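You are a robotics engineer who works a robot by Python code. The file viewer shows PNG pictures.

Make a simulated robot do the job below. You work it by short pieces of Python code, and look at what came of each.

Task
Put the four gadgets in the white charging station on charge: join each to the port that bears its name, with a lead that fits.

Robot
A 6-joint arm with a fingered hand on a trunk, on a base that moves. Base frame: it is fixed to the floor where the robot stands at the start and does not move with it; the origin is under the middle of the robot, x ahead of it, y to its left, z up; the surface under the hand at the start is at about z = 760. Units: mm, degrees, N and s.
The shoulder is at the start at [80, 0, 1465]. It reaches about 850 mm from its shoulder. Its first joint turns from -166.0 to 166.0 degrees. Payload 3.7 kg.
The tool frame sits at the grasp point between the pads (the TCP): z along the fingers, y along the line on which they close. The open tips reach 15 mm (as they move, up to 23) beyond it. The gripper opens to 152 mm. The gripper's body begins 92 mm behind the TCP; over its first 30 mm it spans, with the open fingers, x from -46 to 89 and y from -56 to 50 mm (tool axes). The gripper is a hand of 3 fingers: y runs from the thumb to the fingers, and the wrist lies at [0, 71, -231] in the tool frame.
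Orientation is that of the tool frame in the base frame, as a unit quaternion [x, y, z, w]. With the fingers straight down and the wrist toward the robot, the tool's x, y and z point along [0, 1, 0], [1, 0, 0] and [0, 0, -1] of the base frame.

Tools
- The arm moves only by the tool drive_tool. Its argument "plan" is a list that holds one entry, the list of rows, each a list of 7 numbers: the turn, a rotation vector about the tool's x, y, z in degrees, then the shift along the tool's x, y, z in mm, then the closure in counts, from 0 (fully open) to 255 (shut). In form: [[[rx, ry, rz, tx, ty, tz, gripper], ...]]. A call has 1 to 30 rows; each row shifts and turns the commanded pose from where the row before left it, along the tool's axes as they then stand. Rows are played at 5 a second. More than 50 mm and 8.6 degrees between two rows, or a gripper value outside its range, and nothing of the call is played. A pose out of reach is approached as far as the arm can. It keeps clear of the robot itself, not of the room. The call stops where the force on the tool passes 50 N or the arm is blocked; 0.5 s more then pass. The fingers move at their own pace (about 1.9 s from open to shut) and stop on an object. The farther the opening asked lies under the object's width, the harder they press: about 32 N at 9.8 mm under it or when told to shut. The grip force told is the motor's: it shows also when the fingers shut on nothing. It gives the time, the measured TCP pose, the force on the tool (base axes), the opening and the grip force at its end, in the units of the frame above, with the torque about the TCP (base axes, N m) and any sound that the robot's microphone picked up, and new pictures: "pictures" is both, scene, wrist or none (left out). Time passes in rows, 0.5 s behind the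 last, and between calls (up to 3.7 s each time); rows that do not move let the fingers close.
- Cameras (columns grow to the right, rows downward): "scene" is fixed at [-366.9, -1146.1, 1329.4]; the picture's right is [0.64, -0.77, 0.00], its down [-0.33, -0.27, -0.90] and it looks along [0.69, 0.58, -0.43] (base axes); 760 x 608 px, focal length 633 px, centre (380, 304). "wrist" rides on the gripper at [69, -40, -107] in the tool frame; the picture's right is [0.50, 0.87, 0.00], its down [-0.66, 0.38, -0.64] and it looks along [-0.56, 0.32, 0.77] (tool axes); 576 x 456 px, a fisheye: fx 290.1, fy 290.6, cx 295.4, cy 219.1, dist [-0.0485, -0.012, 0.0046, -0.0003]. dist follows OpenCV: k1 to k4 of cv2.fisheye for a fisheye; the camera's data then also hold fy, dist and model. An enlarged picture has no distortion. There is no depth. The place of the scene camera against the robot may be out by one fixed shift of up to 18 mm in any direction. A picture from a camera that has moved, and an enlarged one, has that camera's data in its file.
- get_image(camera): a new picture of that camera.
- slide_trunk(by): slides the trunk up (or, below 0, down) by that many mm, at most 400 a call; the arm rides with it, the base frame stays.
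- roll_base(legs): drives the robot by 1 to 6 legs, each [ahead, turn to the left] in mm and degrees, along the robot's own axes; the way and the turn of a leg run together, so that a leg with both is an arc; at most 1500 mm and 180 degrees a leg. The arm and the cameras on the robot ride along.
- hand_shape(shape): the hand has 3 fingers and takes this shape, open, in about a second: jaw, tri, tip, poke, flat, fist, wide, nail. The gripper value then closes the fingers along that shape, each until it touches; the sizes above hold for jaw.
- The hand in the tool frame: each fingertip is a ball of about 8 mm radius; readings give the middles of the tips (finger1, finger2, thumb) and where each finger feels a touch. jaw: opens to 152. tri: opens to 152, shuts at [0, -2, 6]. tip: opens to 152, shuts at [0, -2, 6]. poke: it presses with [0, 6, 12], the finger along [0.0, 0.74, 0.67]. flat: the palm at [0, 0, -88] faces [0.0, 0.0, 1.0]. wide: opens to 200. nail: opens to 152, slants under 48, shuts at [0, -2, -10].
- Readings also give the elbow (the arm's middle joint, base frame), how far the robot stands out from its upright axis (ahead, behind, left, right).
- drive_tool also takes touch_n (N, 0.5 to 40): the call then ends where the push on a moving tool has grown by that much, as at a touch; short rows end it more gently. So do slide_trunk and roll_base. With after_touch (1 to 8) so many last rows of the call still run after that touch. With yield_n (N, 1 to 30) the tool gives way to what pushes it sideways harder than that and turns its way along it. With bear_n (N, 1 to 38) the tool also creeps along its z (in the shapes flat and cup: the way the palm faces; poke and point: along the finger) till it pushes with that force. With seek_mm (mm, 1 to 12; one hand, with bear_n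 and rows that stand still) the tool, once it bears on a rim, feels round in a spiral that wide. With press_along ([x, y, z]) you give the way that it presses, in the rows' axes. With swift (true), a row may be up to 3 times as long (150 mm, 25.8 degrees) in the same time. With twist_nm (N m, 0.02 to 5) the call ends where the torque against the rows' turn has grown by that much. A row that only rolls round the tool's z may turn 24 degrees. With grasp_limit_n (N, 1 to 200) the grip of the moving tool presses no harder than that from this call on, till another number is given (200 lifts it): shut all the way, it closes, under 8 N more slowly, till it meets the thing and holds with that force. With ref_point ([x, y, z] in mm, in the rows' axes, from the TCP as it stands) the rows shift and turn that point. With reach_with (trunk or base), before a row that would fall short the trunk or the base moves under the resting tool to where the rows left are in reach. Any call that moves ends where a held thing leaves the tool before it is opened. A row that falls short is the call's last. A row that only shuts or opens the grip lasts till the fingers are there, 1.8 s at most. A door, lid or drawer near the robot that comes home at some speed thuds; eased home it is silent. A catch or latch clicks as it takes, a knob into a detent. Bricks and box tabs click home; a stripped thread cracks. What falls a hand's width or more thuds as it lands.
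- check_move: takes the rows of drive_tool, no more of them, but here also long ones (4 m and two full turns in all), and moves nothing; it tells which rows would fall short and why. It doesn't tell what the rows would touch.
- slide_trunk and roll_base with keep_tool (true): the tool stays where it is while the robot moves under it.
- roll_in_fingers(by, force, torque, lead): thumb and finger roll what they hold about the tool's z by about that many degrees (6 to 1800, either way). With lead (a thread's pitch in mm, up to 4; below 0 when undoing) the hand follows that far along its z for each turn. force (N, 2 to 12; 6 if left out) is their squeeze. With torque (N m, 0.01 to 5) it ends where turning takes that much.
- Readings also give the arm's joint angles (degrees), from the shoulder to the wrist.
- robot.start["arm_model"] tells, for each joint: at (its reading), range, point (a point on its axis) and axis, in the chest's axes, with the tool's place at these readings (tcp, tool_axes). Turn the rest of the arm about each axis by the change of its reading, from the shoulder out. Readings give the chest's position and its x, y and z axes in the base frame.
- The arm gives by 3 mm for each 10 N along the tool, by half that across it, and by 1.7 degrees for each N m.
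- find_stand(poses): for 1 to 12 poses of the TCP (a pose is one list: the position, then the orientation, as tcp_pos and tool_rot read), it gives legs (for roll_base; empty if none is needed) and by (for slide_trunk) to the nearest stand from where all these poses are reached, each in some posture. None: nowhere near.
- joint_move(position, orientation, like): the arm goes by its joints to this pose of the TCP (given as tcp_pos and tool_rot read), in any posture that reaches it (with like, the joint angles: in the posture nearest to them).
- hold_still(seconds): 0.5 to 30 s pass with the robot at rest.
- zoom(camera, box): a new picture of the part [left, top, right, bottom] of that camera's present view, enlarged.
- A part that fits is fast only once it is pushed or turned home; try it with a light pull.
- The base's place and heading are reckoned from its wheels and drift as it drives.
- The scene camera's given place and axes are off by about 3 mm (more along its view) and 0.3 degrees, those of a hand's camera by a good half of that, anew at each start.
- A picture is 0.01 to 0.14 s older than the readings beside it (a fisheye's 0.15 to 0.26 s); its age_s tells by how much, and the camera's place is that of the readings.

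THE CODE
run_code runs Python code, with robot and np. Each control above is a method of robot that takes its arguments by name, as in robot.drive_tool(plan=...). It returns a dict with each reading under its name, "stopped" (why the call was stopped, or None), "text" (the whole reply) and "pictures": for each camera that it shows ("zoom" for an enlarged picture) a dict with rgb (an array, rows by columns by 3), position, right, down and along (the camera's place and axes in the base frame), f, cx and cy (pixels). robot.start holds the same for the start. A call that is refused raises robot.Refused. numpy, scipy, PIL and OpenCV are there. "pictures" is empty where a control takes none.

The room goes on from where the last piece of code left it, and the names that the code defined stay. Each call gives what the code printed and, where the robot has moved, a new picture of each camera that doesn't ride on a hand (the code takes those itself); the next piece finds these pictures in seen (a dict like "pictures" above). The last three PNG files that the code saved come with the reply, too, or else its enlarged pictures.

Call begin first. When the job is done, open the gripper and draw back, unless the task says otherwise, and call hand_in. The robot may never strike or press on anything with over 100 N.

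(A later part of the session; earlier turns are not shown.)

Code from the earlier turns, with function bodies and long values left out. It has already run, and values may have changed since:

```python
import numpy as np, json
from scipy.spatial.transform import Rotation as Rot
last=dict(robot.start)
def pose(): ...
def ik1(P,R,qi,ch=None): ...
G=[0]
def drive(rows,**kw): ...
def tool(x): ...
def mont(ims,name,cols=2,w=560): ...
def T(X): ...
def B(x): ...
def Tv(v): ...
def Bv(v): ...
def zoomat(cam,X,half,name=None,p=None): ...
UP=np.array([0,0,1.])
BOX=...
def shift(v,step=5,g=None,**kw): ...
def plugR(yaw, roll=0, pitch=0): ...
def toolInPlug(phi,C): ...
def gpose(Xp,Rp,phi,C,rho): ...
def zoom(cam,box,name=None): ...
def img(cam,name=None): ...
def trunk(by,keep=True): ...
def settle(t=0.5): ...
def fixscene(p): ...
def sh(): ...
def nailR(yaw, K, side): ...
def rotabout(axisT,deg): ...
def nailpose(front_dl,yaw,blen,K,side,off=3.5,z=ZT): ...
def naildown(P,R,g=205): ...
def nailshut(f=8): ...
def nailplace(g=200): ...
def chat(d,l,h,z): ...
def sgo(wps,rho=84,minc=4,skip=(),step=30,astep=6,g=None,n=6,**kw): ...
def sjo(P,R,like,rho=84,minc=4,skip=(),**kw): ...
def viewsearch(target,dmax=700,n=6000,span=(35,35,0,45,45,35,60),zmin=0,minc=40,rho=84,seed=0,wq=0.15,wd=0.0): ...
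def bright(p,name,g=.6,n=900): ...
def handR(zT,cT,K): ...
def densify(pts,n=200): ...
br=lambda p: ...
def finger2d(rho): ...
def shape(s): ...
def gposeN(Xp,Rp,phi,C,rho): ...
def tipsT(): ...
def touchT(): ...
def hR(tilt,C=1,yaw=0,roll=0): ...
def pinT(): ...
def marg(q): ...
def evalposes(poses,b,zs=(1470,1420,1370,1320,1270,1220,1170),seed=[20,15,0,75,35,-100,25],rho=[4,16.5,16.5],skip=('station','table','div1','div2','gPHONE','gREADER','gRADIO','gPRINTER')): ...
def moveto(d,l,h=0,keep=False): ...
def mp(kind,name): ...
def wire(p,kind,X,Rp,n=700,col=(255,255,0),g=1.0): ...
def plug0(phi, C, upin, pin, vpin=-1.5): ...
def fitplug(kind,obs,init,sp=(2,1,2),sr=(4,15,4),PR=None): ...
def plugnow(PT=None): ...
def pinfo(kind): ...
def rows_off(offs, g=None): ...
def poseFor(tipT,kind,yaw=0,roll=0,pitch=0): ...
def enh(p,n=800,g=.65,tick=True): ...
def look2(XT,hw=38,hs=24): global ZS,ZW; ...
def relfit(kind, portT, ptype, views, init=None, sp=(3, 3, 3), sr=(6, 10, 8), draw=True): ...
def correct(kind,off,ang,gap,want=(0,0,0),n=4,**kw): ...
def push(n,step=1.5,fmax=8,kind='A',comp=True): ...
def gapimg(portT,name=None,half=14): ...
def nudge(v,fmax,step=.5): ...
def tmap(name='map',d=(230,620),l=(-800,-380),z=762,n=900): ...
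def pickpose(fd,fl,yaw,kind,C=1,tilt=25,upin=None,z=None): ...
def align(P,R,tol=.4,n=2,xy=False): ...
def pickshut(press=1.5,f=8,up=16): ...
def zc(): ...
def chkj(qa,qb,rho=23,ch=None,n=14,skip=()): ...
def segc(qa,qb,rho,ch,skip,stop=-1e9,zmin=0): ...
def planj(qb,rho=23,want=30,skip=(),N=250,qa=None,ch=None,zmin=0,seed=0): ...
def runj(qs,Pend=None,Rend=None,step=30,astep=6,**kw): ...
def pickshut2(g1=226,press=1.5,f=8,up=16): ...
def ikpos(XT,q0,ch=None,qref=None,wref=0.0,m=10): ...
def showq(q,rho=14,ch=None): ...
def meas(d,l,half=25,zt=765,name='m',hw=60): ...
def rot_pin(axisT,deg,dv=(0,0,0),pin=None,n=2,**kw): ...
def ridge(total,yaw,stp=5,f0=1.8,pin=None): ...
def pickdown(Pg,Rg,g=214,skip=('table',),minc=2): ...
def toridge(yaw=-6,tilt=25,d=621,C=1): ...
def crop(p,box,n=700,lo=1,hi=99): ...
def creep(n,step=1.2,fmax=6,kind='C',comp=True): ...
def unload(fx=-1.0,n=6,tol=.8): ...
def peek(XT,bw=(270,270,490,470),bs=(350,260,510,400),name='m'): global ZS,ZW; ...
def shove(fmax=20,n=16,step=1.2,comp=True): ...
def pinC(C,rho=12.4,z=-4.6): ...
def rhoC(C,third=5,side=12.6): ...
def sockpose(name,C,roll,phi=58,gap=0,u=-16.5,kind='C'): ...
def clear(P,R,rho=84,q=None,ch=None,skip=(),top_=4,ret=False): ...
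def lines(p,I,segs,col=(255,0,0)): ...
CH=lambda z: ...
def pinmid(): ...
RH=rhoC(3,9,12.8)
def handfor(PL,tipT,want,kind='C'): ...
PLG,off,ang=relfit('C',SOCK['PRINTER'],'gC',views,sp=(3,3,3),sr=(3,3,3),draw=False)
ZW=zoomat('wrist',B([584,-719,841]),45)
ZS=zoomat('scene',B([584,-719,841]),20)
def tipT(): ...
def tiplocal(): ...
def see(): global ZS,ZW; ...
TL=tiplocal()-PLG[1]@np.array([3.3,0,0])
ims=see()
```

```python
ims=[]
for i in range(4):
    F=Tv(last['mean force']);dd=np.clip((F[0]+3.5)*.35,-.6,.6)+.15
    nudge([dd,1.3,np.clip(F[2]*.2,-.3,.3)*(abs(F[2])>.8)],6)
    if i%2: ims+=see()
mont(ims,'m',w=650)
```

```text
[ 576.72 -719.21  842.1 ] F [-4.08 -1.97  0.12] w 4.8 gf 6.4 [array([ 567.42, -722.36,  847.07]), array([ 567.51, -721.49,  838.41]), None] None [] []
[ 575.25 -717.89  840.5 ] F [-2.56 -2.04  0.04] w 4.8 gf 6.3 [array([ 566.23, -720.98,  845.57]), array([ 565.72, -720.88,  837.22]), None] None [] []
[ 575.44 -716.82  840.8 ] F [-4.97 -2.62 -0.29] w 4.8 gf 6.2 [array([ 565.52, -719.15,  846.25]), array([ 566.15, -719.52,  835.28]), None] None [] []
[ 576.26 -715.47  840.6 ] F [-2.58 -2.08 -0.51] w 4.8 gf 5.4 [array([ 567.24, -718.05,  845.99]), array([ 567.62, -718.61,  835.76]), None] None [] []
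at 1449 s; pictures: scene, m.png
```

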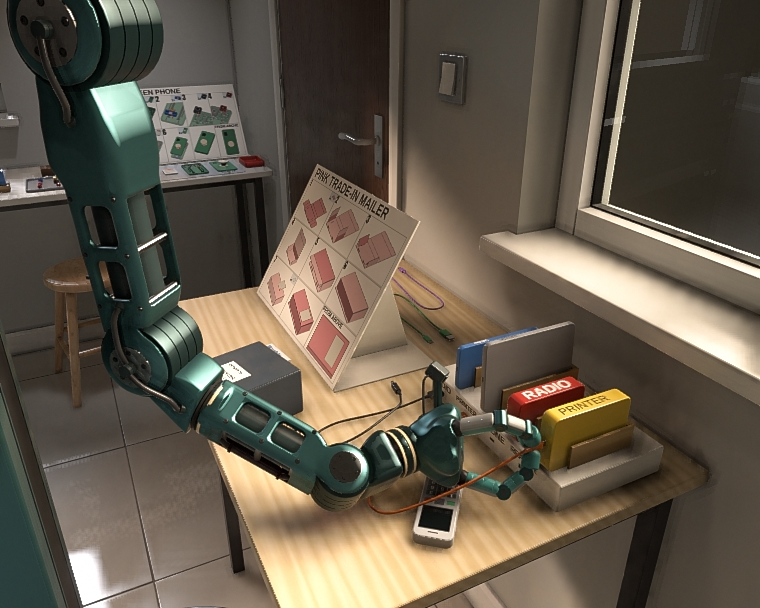

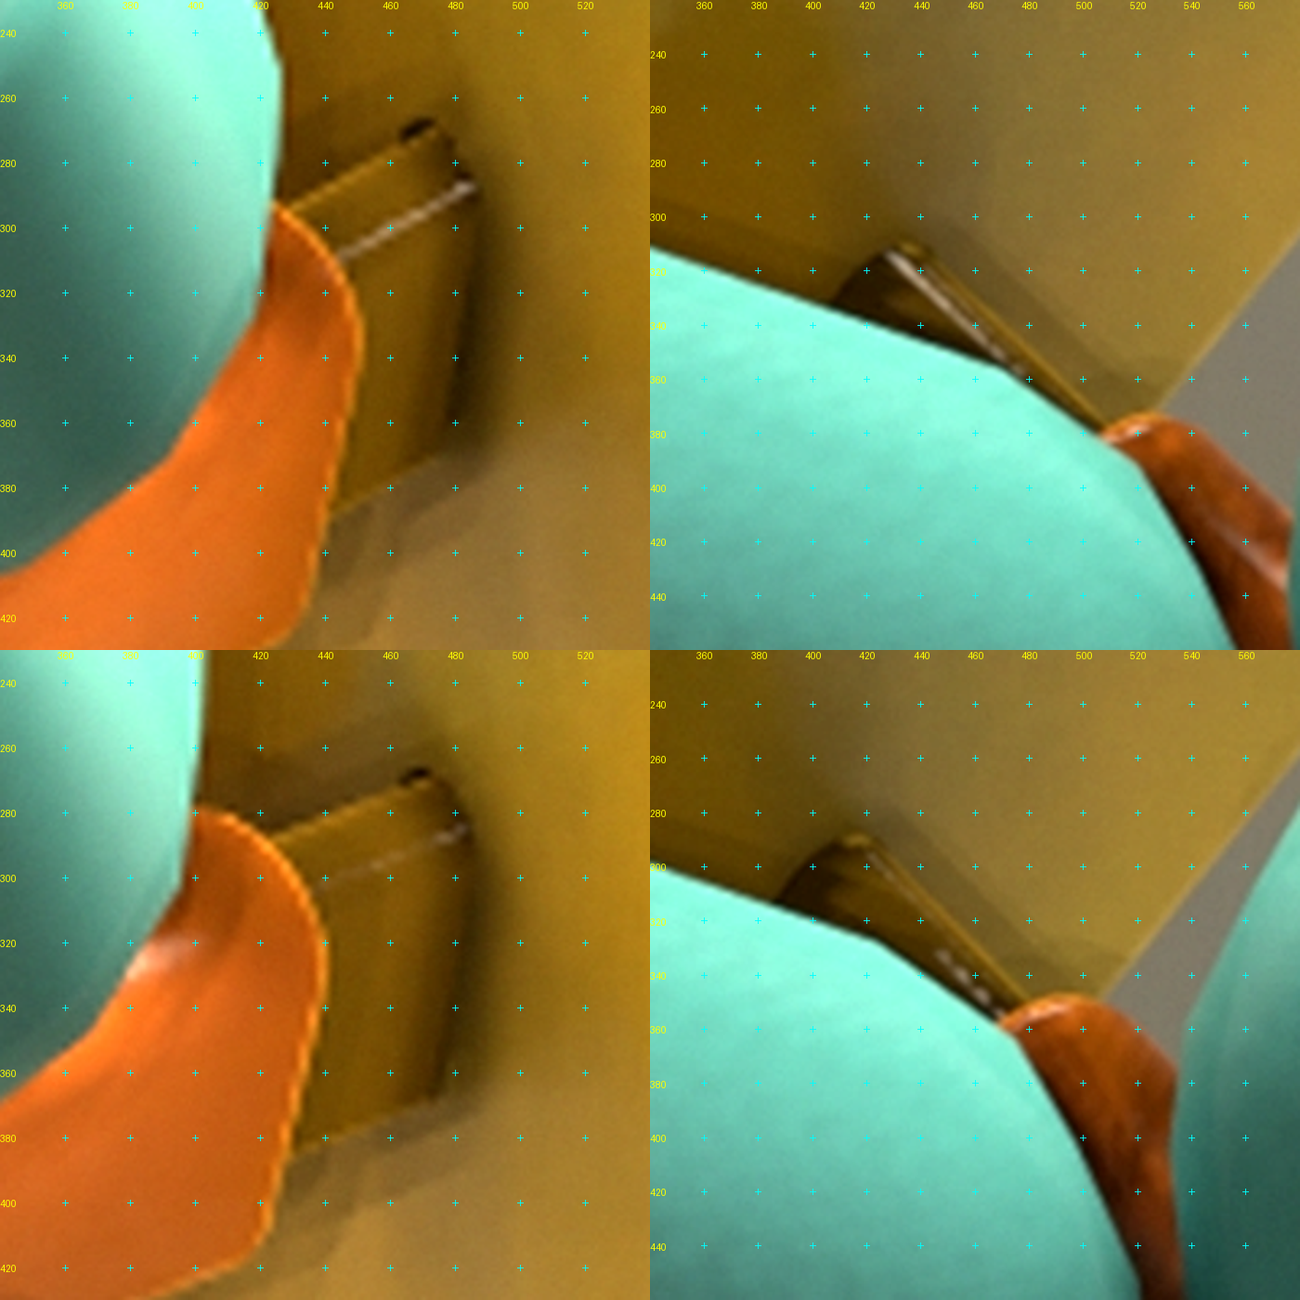

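```python
PC=np.array([.5,7.5,-6.])
print(T(tool(PC)))
for a in (5,10,15):
    P,R=pose();M=Rot.from_rotvec(np.radians(a)*UP).as_matrix();X=tool(PC)
    for adv in (0,5.5):
        P_=X+M@(P-X)+Bv([adv,0,0]);q,e=ik1(P_,M@R,np.array(last['joint angles']));print(a,adv,q.round(0),round(e,1),clear(P_,M@R,RH,q))
enh(ZS).save('zs.png')
```

```text
[ 566.96 -717.88  841.19]
5 0 [ 48.  -3.   0.  69. 107. -60. -38.] 0.0 [(-3.2, 'handset', 'palm'), (9.8, 'gRADIO', 'f3.1.0.3'), (12.2, 'gPRINTER', 'f3.0.0.0'), (12.5, 'table', 'fore')]
5 5.5 [ 47.  -2.   0.  68. 107. -59. -39.] 0.0 [(-3.2, 'handset', 'palm'), (4.3, 'gRADIO', 'f3.1.0.3'), (7.0, 'gPRINTER', 'f3.0.0.0'), (12.5, 'table', 'fore')]
10 0 [ 52.  -1.   0.  66. 102. -68. -36.] 0.0 [(-3.2, 'handset', 'palm'), (12.5, 'table', 'fore'), (12.7, 'gRADIO', 'f3.0.1.0'), (13.7, 'gPRINTER', 'f3.0.0.0')]
10 5.5 [ 51.  -0.   0.  65. 103. -67. -37.] 0.0 [(-3.2, 'handset', 'palm'), (8.2, 'gRADIO', 'f3.0.1.0'), (8.5, 'gPRINTER', 'f3.0.0.0'), (12.5, 'table', 'fore')]
15 0 [ 55.   2.   0.  63.  98. -75. -35.] 0.0 [(-3.2, 'handset', 'palm'), (12.5, 'table', 'fore'), (15.1, 'gPRINTER', 'f3.0.0.0'), (15.5, 'gRADIO', 'f3.0.1.0')]
15 5.5 [ 54.   3.   0.  62.  99. -75. -36.] 0.0 [(-3.2, 'handset', 'palm'), (9.9, 'gPRINTER', 'f3.0.0.0'), (10.7, 'gRADIO', 'f3.0.1.0'), (12.5, 'table', 'fore')]
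at 1449 s; pictures: zs.png
```

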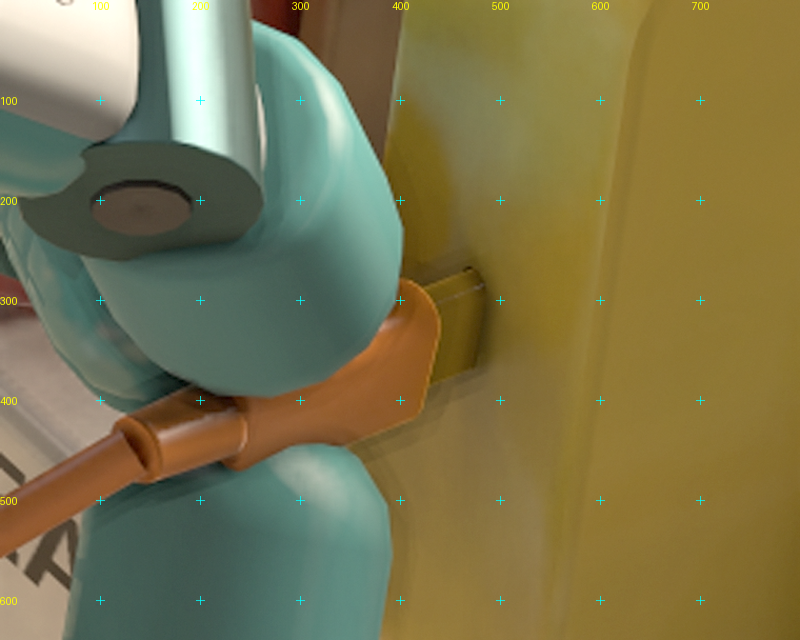

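```python
P,R=pose()
for z_ in (-92,-106,-122,-140): print(z_,T(P+R@np.array([0,0,z_])))
print(Tv(R[:,0]),Tv(R[:,1]))
enh(zoomat('scene',B([480,-660,785]),60),900).save('m.png');enh(img('wrist'),900).save('zw.png')
```

```text
-92 [ 502.29 -661.9   829.51]
-106 [ 491.03 -653.75  827.83]
-122 [ 478.17 -644.43  825.9 ]
-140 [ 463.7  -633.95  823.73]
[-0.03  0.16  0.99] [-0.59 -0.8   0.11]
at 1449 s; pictures: m.png, zw.png
```

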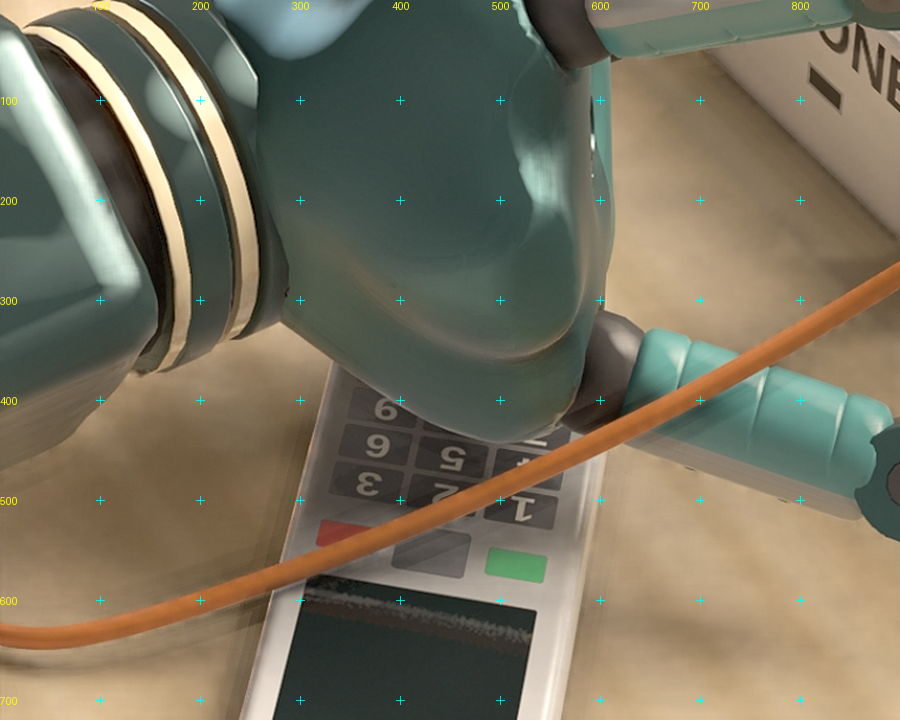

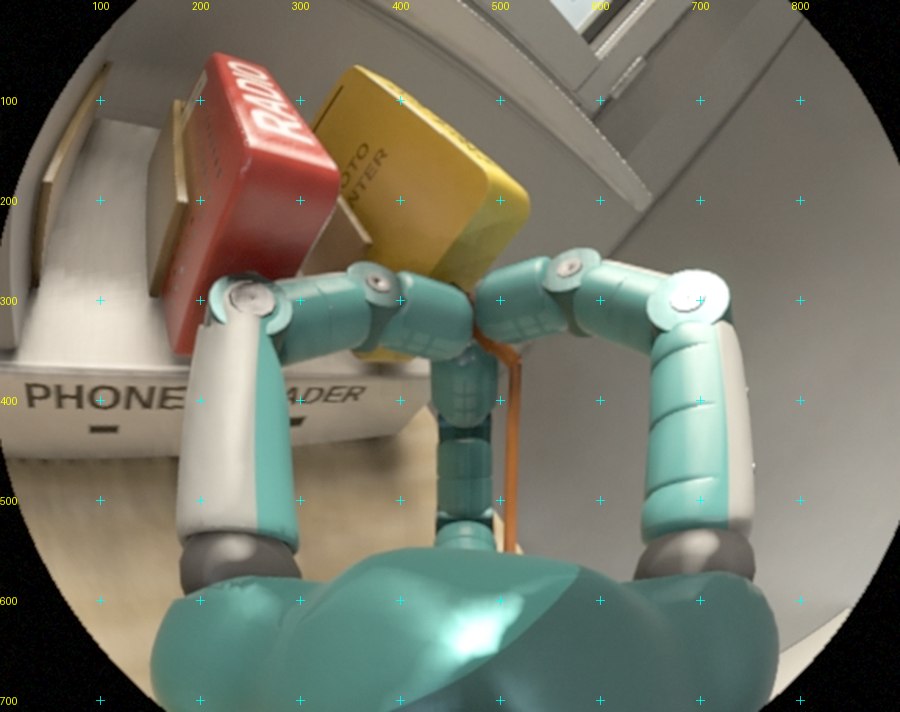

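```python
for i in range(3):
    F=Tv(last['mean force']);dd=np.clip((F[0]+3.3)*.35,-.6,.6)
    rot_pin([0,0,1],2.5,[dd,0,0.1],PC,n=3);settle();print(T(tool(PC)),Tv(last['mean force']),last['touch'])
mont(see(),'m',w=650);enh(ZS).save('zs.png')
```

```text
[ 567.3  -717.77  841.37] [-3.86 -2.58 -1.04] [[4.9, 8.3, -5.4], [-5.3, 7.0, -5.3], None]
[ 567.09 -718.41  841.57] [-2.8  -2.37 -0.76] [[5.1, 7.7, -3.4], [-4.6, 6.8, -5.6], None]
[ 566.66 -717.99  842.77] [-3.46 -3.09 -0.82] [[4.3, 8.2, -3.9], [-5.4, 7.1, -4.1], None]
at 1453 s; pictures: scene, m.png, zs.png
```

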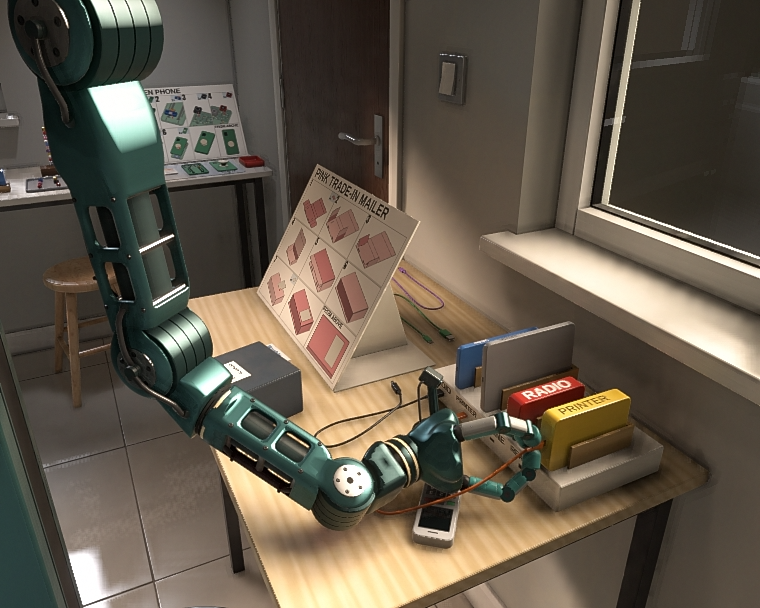

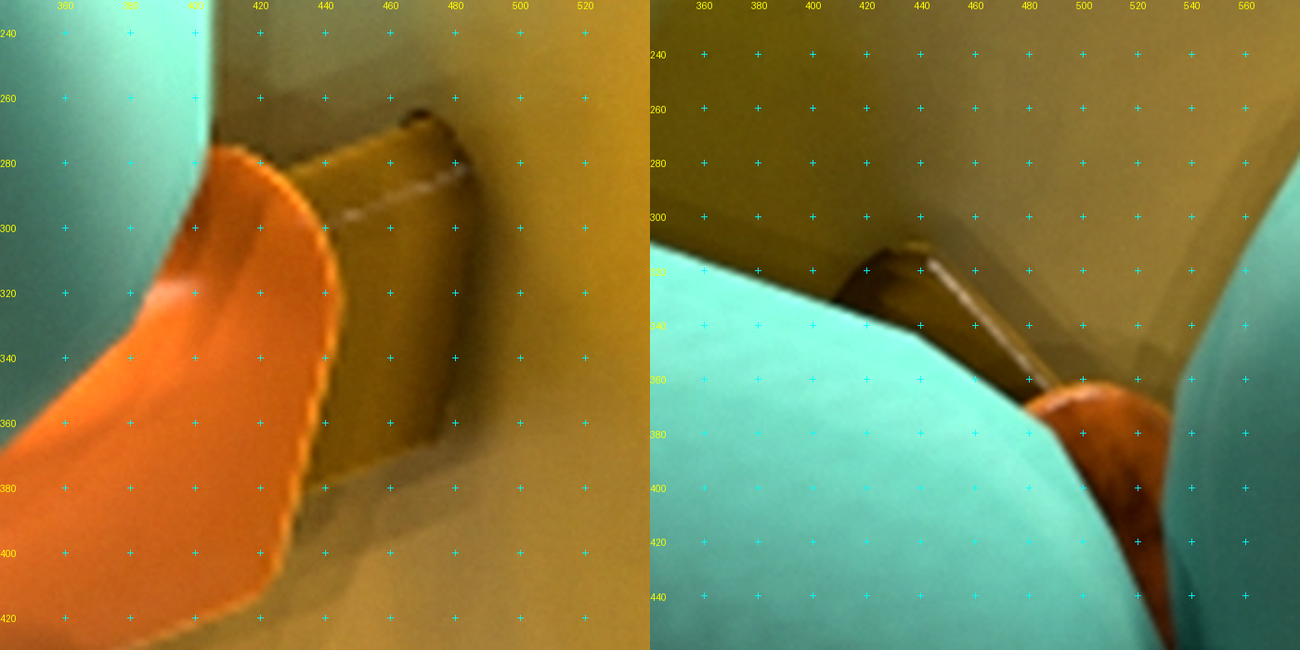

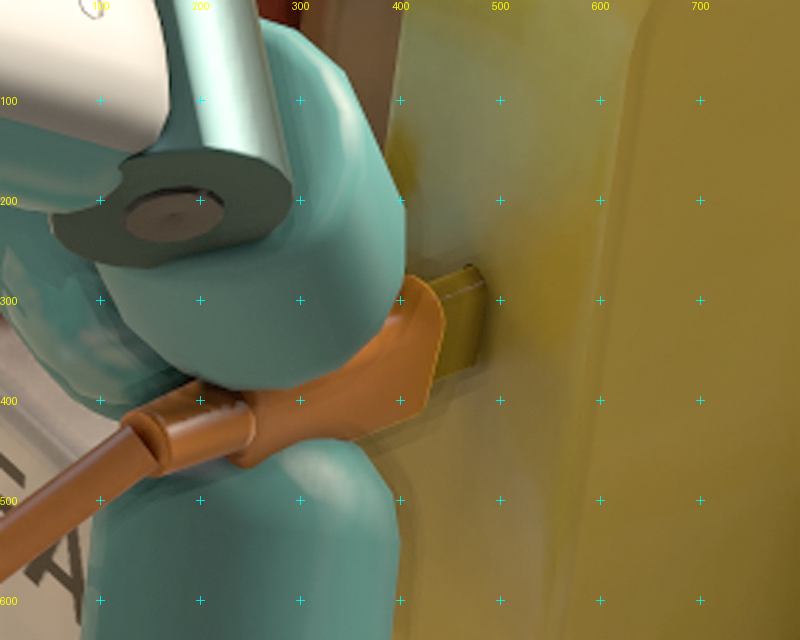

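```python
nudge([0,0,-.6],6)
drive([[0,0,0,0,0,0,255]]*3,grasp_limit_n=12);settle();sh()
ims=see()
def push(fm,n=6,step=1.0):
    for i in range(n):
        F=Tv(last['mean force'])
        r=shift([step,0,np.clip(F[2]*.2,-.4,.4)*(abs(F[2])>1)],step=.5);h=r.get('heard');r=settle();h=h or r.get('heard');F=Tv(last['mean force'])
        print(T(tool(PC)),'F',F,'w',last['grip_width'],'gf',last['grip_force'],last['touch'],h)
        if h or F[0]<-fm: return h
push(7)
mont(ims+see(),'m',w=650);enh(ZS).save('zs.png')
```

```text
[ 575.68 -714.42  842.  ] F [-4.39 -2.73 -0.96] w 3.1 gf 6.0 [array([ 567.68, -719.34,  847.7 ]), array([ 569.27, -718.39,  837.4 ]), None] None [] []
T [ 575.76 -714.6   842.  ] F [-4.18 -3.61 -0.95] w 2.1 gf 12.0 tips [[11.5, 6.2, -7.8], [-10.3, 5.8, -9.9], [-0.3, -3.9, -12.6]] touch [[5.4, 8.9, -2.6], [-4.2, 5.3, -4.2], None]
[ 566.83 -718.12  842.58] F [-5.01 -2.82 -0.26] w 2.1 gf 11.9 [[5.8, 7.9, -2.8], [-5.2, 6.3, -2.6], None] None
[ 566.32 -718.46  843.14] F [-7.03 -3.23 -0.35] w 2.2 gf 11.7 [[5.7, 7.4, -2.7], [-5.2, 6.6, -3.3], None] None
at 1458 s; pictures: scene, m.png, zs.png
```

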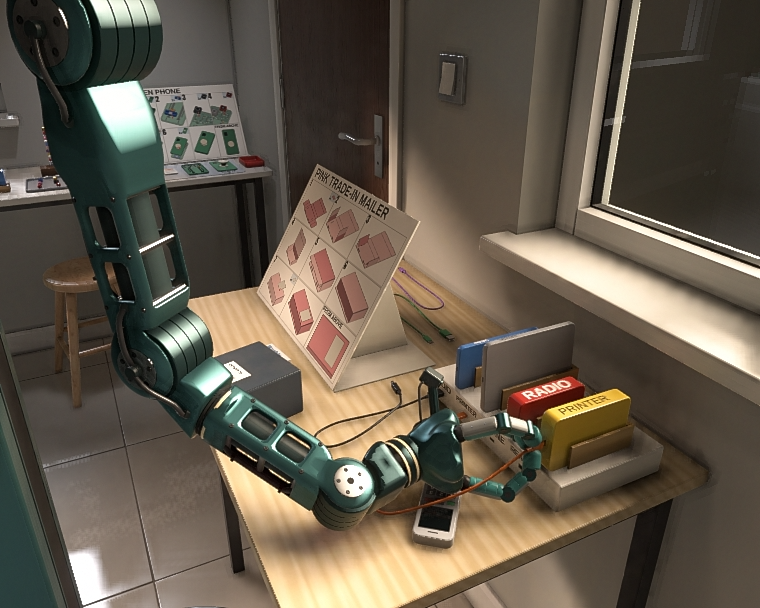

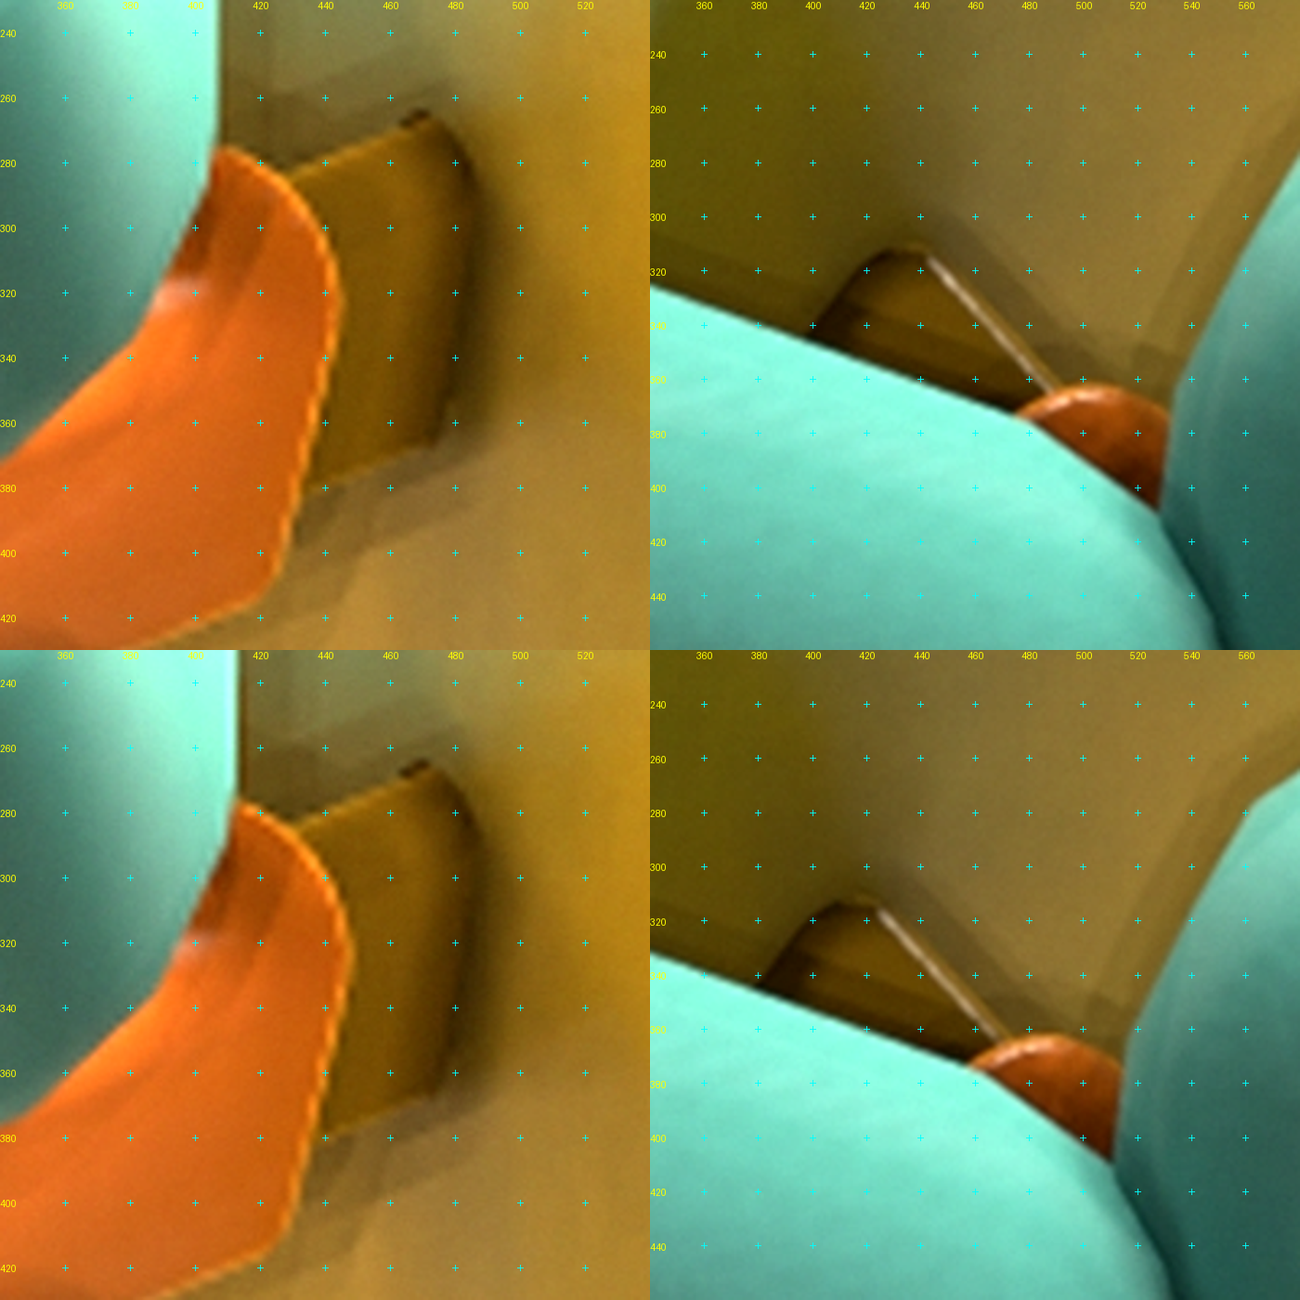

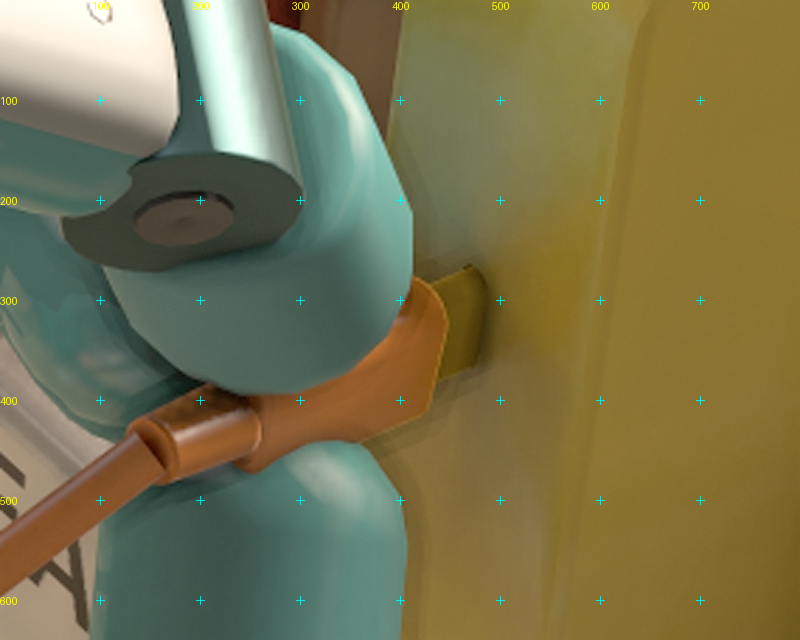

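```python
drive([[0,0,0,0,0,0,255]]*3,grasp_limit_n=26);settle();sh()
ims=see()
h=push(13,n=8,step=1.2)
ims+=see();mont(ims,'m',w=650);enh(ZS).save('zs.png')
```

```text
T [ 575.42 -715.08  842.7 ] F [-6.92 -3.44  0.21] w 0.3 gf 26.4 tips [[11.5, 6.2, -7.8], [-10.3, 5.8, -9.9], [0.4, -1.5, -14.3]] touch [[5.9, 7.2, -3.0], [-6.0, 6.1, -5.0], None]
[ 566.52 -718.67  843.25] F [-7.55 -3.57  0.34] w 0.3 gf 26.0 [[4.0, 7.0, -3.5], [-4.8, 5.7, -5.2], None] None
[ 566.38 -719.81  843.26] F [-10.27  -4.41   0.47] w 0.3 gf 25.5 [[5.4, 7.8, -3.9], [-5.2, 6.9, -5.3], None] None
[ 566.76 -720.19  843.16] F [-11.59  -4.57   0.2 ] w 0.3 gf 26.2 [[5.2, 7.0, -3.9], [-4.5, 6.2, -5.0], None] None
[ 568.06 -719.16  842.64] F [-12.23  -5.11  -0.02] w 0.3 gf 25.9 [[6.0, 6.6, -4.0], [-4.8, 6.5, -5.2], None] None
[ 569.02 -720.59  841.94] F [-13.4   -5.35  -0.1 ] w 0.5 gf 25.8 [[4.4, 6.7, -3.8], [-4.7, 6.1, -5.4], None] None
at 1465 s; pictures: scene, m.png, zs.png
```

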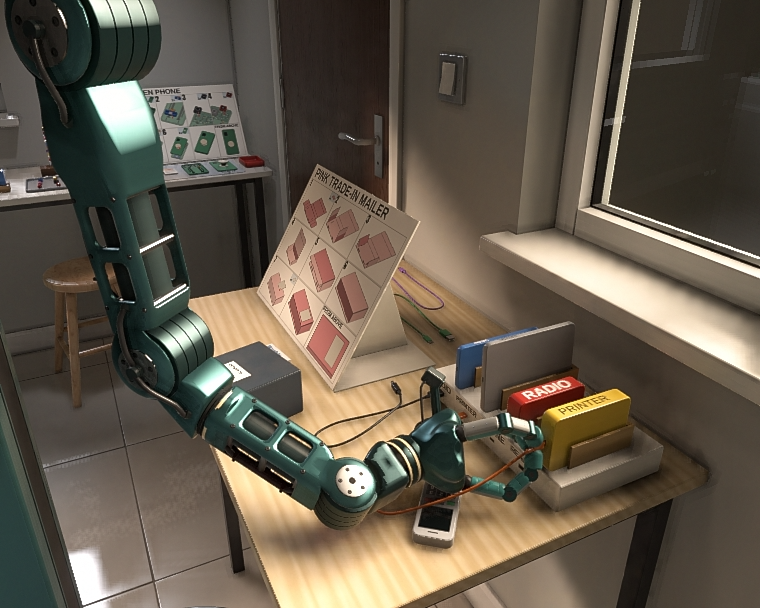

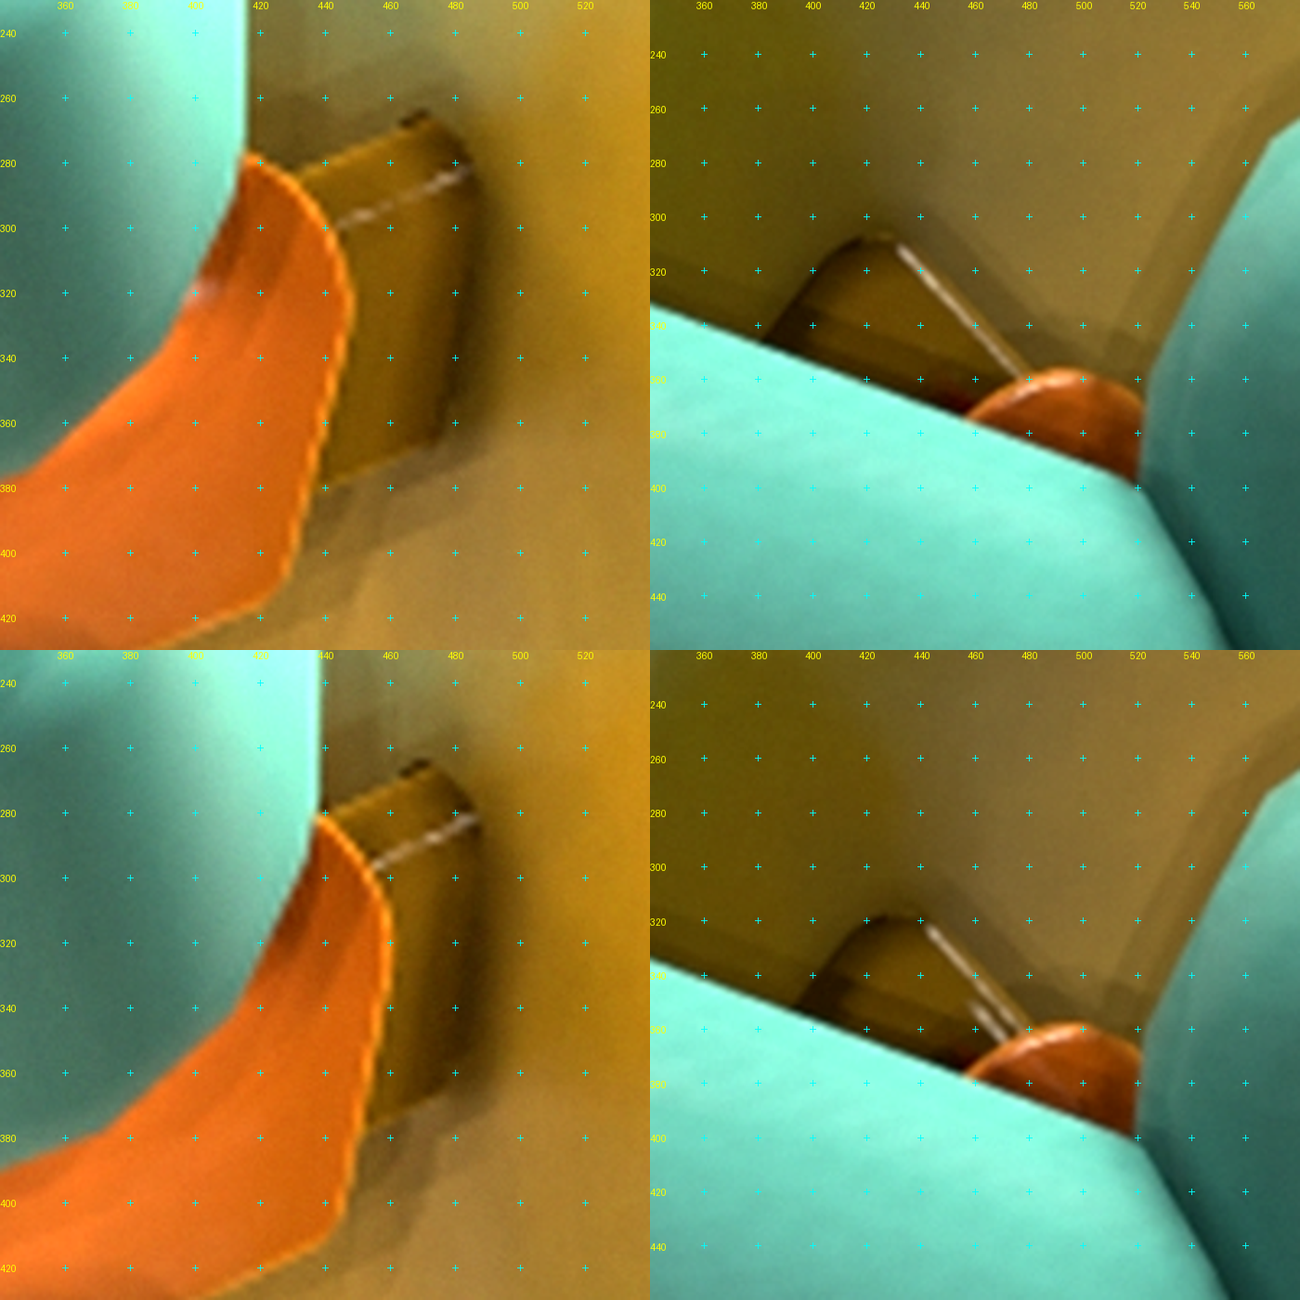

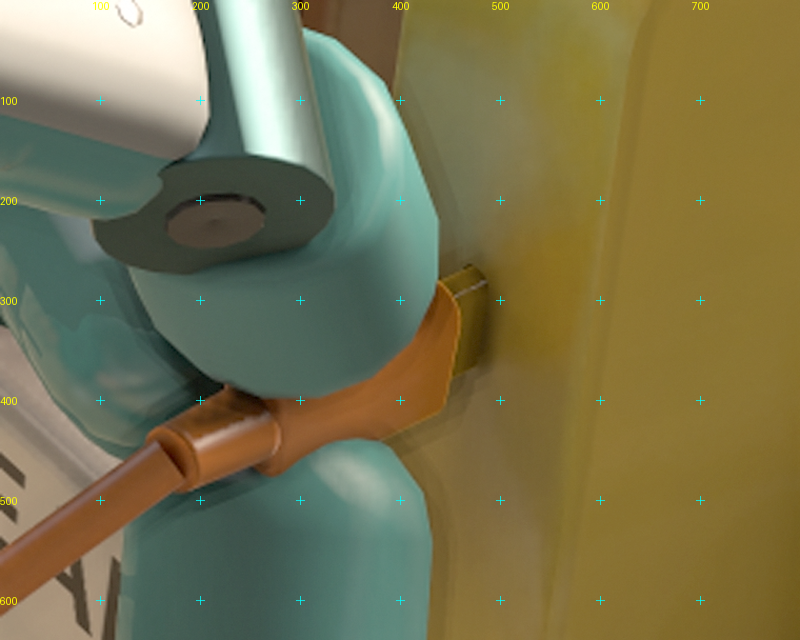

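```python
nudge([.5,1.4,0],20)
h=push(21,n=8,step=1.2)
mont(see(),'m',w=650);enh(ZS).save('zs.png')
```

```text
[ 578.17 -716.81  841.8 ] F [-13.81  -5.59  -0.33] w 0.5 gf 25.8 [array([ 571.51, -720.57,  847.27]), array([ 571.22, -720.13,  836.86]), array([ 569.47, -716.29,  839.23])] None [] []
[ 569.75 -720.26  842.82] F [-15.59  -6.32  -0.01] w 0.6 gf 26.0 [[4.8, 6.3, -4.0], [-4.6, 5.8, -4.7], [-1.9, 4.5, -8.7]] None
[ 570.04 -719.92  842.62] F [-16.46  -7.44   0.13] w 0.6 gf 26.5 [[4.9, 7.1, -4.2], [-5.1, 5.6, -5.4], [-2.0, 4.0, -8.3]] None
heard snap
[ 573.05 -718.83  841.84] F [-12.61  -5.89   0.43] w 0.3 gf 25.8 [[5.1, 6.5, -4.5], [-5.4, 5.9, -5.1], [-1.4, 4.2, -7.7]] snap
at 1470 s; pictures: scene, m.png, zs.png
```

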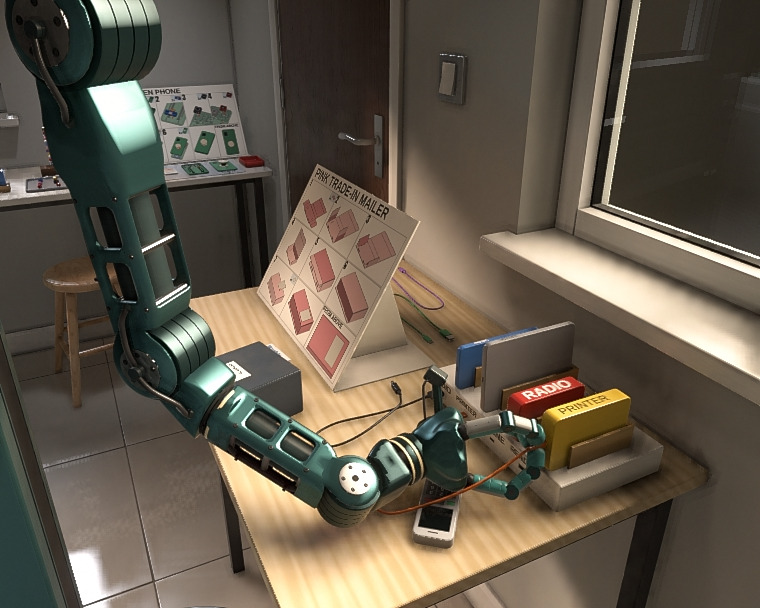

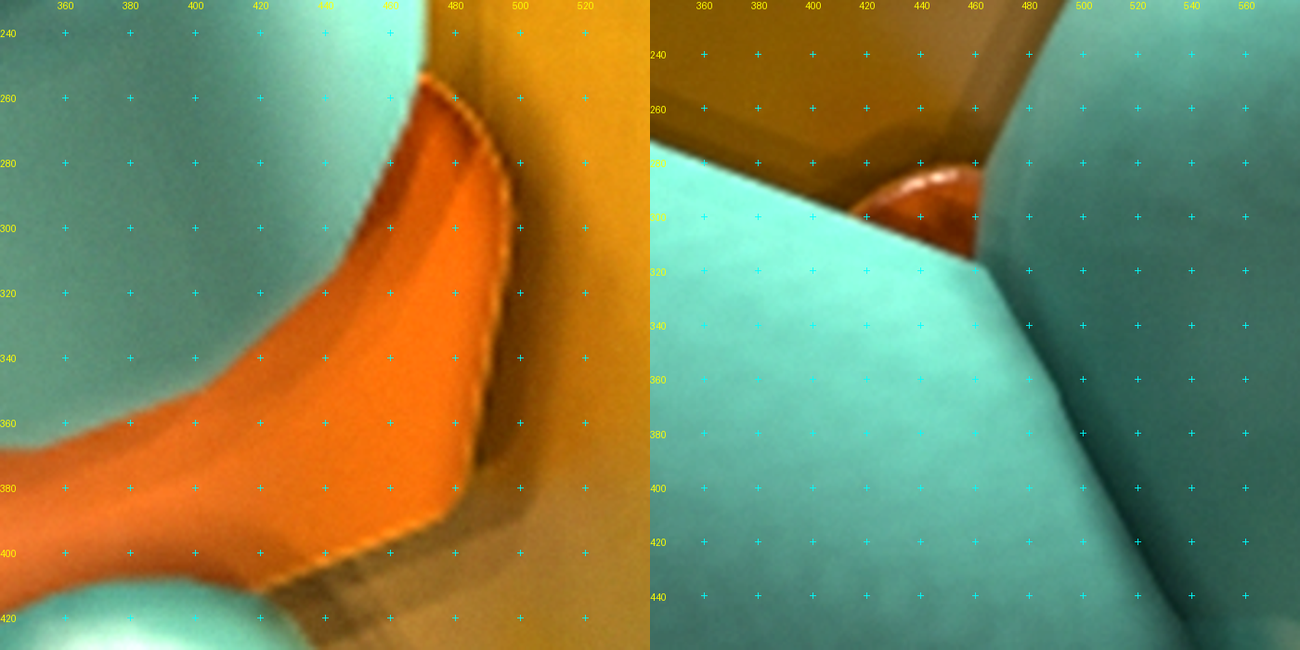

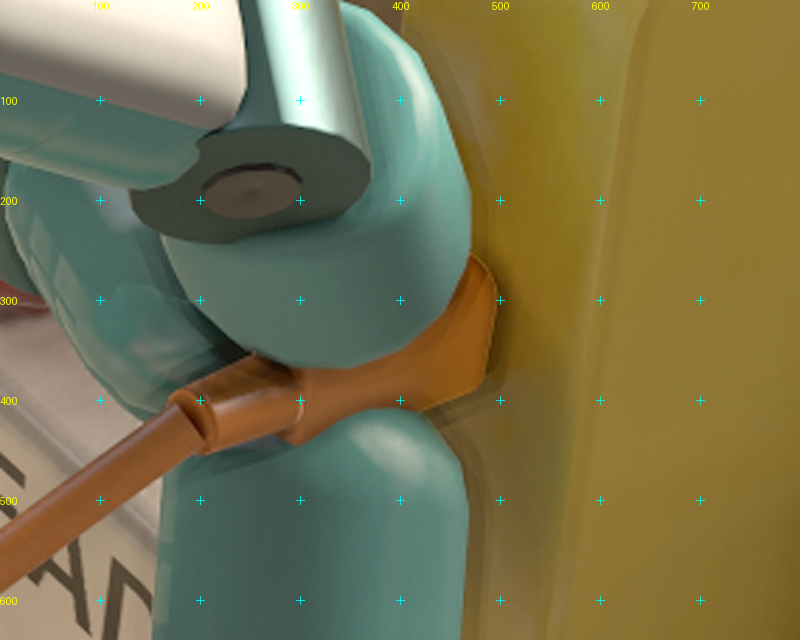

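```python
nudge([1.2,0,0],20)
drive([[0,0,0,0,0,0,255]]*2,grasp_limit_n=8);settle()
unload(fx=-.8,n=7)
G[0]=236;drive([[0,0,0,0,0,0,236]]*3);settle();sh()
P,R=pose();shift(Tv(-R[:,2]*8),step=1.5,touch_n=3);settle();sh()
G[0]=226;drive([[0,0,0,0,0,0,226]]*2);settle();sh()
shift(Tv(-R[:,2]*22)+[0,0,3],step=2,touch_n=3);settle();sh()
enh(zoomat('scene',B([560,-705,830]),60),900).save('m.png')
```

```text
[ 582.71 -715.22  843.  ] F [-13.55  -7.07   0.05] w 0.6 gf 25.5 [array([ 574.8 , -718.64,  849.08]), array([ 575.32, -719.35,  837.97]), array([ 573.53, -715.09,  840.69])] None [] []
[ 581.87 -713.08  842.1 ] F [-9.89 -1.64 -0.76] w 0.1 gf 8.4 [array([ 574.25, -717.56,  846.9 ]), array([ 574.64, -716.9 ,  837.61]), None] None [] []
[ 583.95 -713.58  841.7 ] F [-6.52 -0.92 -0.19] w 0.0 gf 8.2 [array([ 576.41, -718.53,  846.7 ]), array([ 575.97, -717.36,  837.07]), None] None [] []
[ 583.26 -713.99  841.9 ] F [-3.96 -0.27 -1.14] w 0.0 gf 7.5 [array([ 575.36, -718.18,  846.76]), array([ 576.26, -717.58,  836.79]), None] None [] []
[ 582.72 -714.01  841.6 ] F [-1.16 -0.44 -0.08] w 0.0 gf 8.5 [array([ 574.13, -718.12,  846.82]), array([ 575.45, -717.41,  835.95]), None] None [] []
T [ 581.45 -715.57  841.7 ] F [-5.15 -3.79 -0.23] w 11.4 gf 0.1 tips [[12.7, 7.0, -10.2], [-12.4, 7.4, -10.2], [0.2, -13.7, -10.2]] touch [None, [-4.5, 9.9, -8.5], [-0.6, -49.8, -18.6]]
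T [ 576.73 -709.9   839.8 ] F [ 0.42 -1.6  -0.48] w 11.4 gf 0.0 tips [[13.0, 7.1, -9.7], [-12.5, 7.4, -10.4], [-0.1, -14.0, -10.0]] touch [[4.9, 9.1, -4.4], [-4.3, 9.2, -3.1], None]
T [ 574.87 -710.39  841.1 ] F [-1.09 -0.84  0.12] w 17.2 gf 0.0 tips [[14.7, 8.1, -10.1], [-14.1, 8.9, -9.9], [0.0, -16.8, -9.7]] touch [None, None, [-0.6, -46.8, -11.9]]
T [ 556.78 -701.48  841.3 ] F [0.3  0.1  0.15] w 16.8 gf 0.0 tips [[14.7, 8.1, -10.1], [-14.1, 8.9, -9.9], [0.0, -16.8, -9.7]] touch None
at 1488 s; pictures: scene, m.png
```

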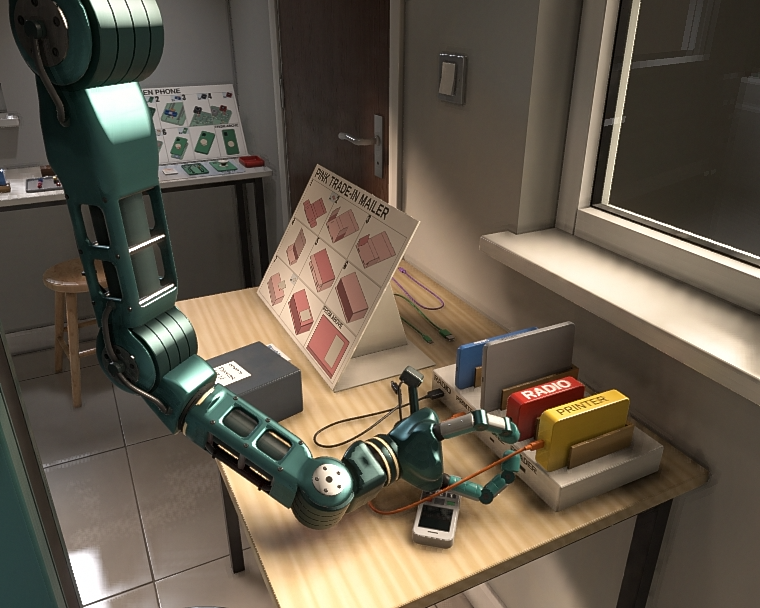

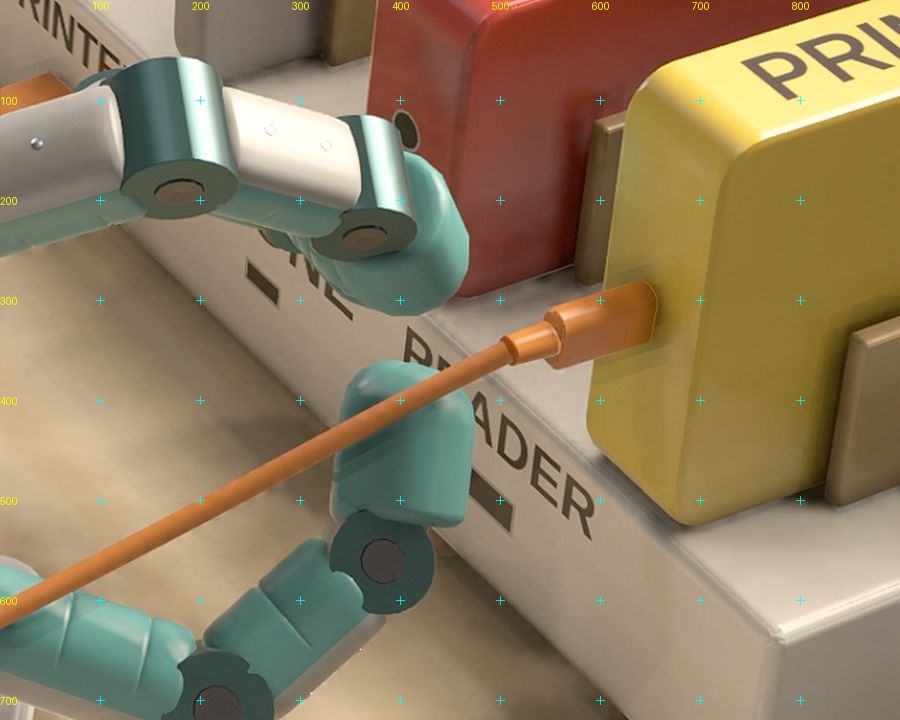

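```python
shift([-8,28,12],step=3,touch_n=3);shift([0,15,90],step=8,touch_n=3);settle();sh()
BOX['pO2']=([566,-724,833],[593,-715,847])
enh(zoomat('scene',B([520,-640,800]),130),1000).save('m.png')
```

```text
T [ 547.86 -655.87  942.  ] F [-0.26 -0.12  0.2 ] w 16.8 gf 0.2 tips [[14.7, 8.1, -10.1], [-14.1, 8.9, -9.9], [0.0, -16.8, -9.7]] touch None
at 1495 s; pictures: scene, m.png
```

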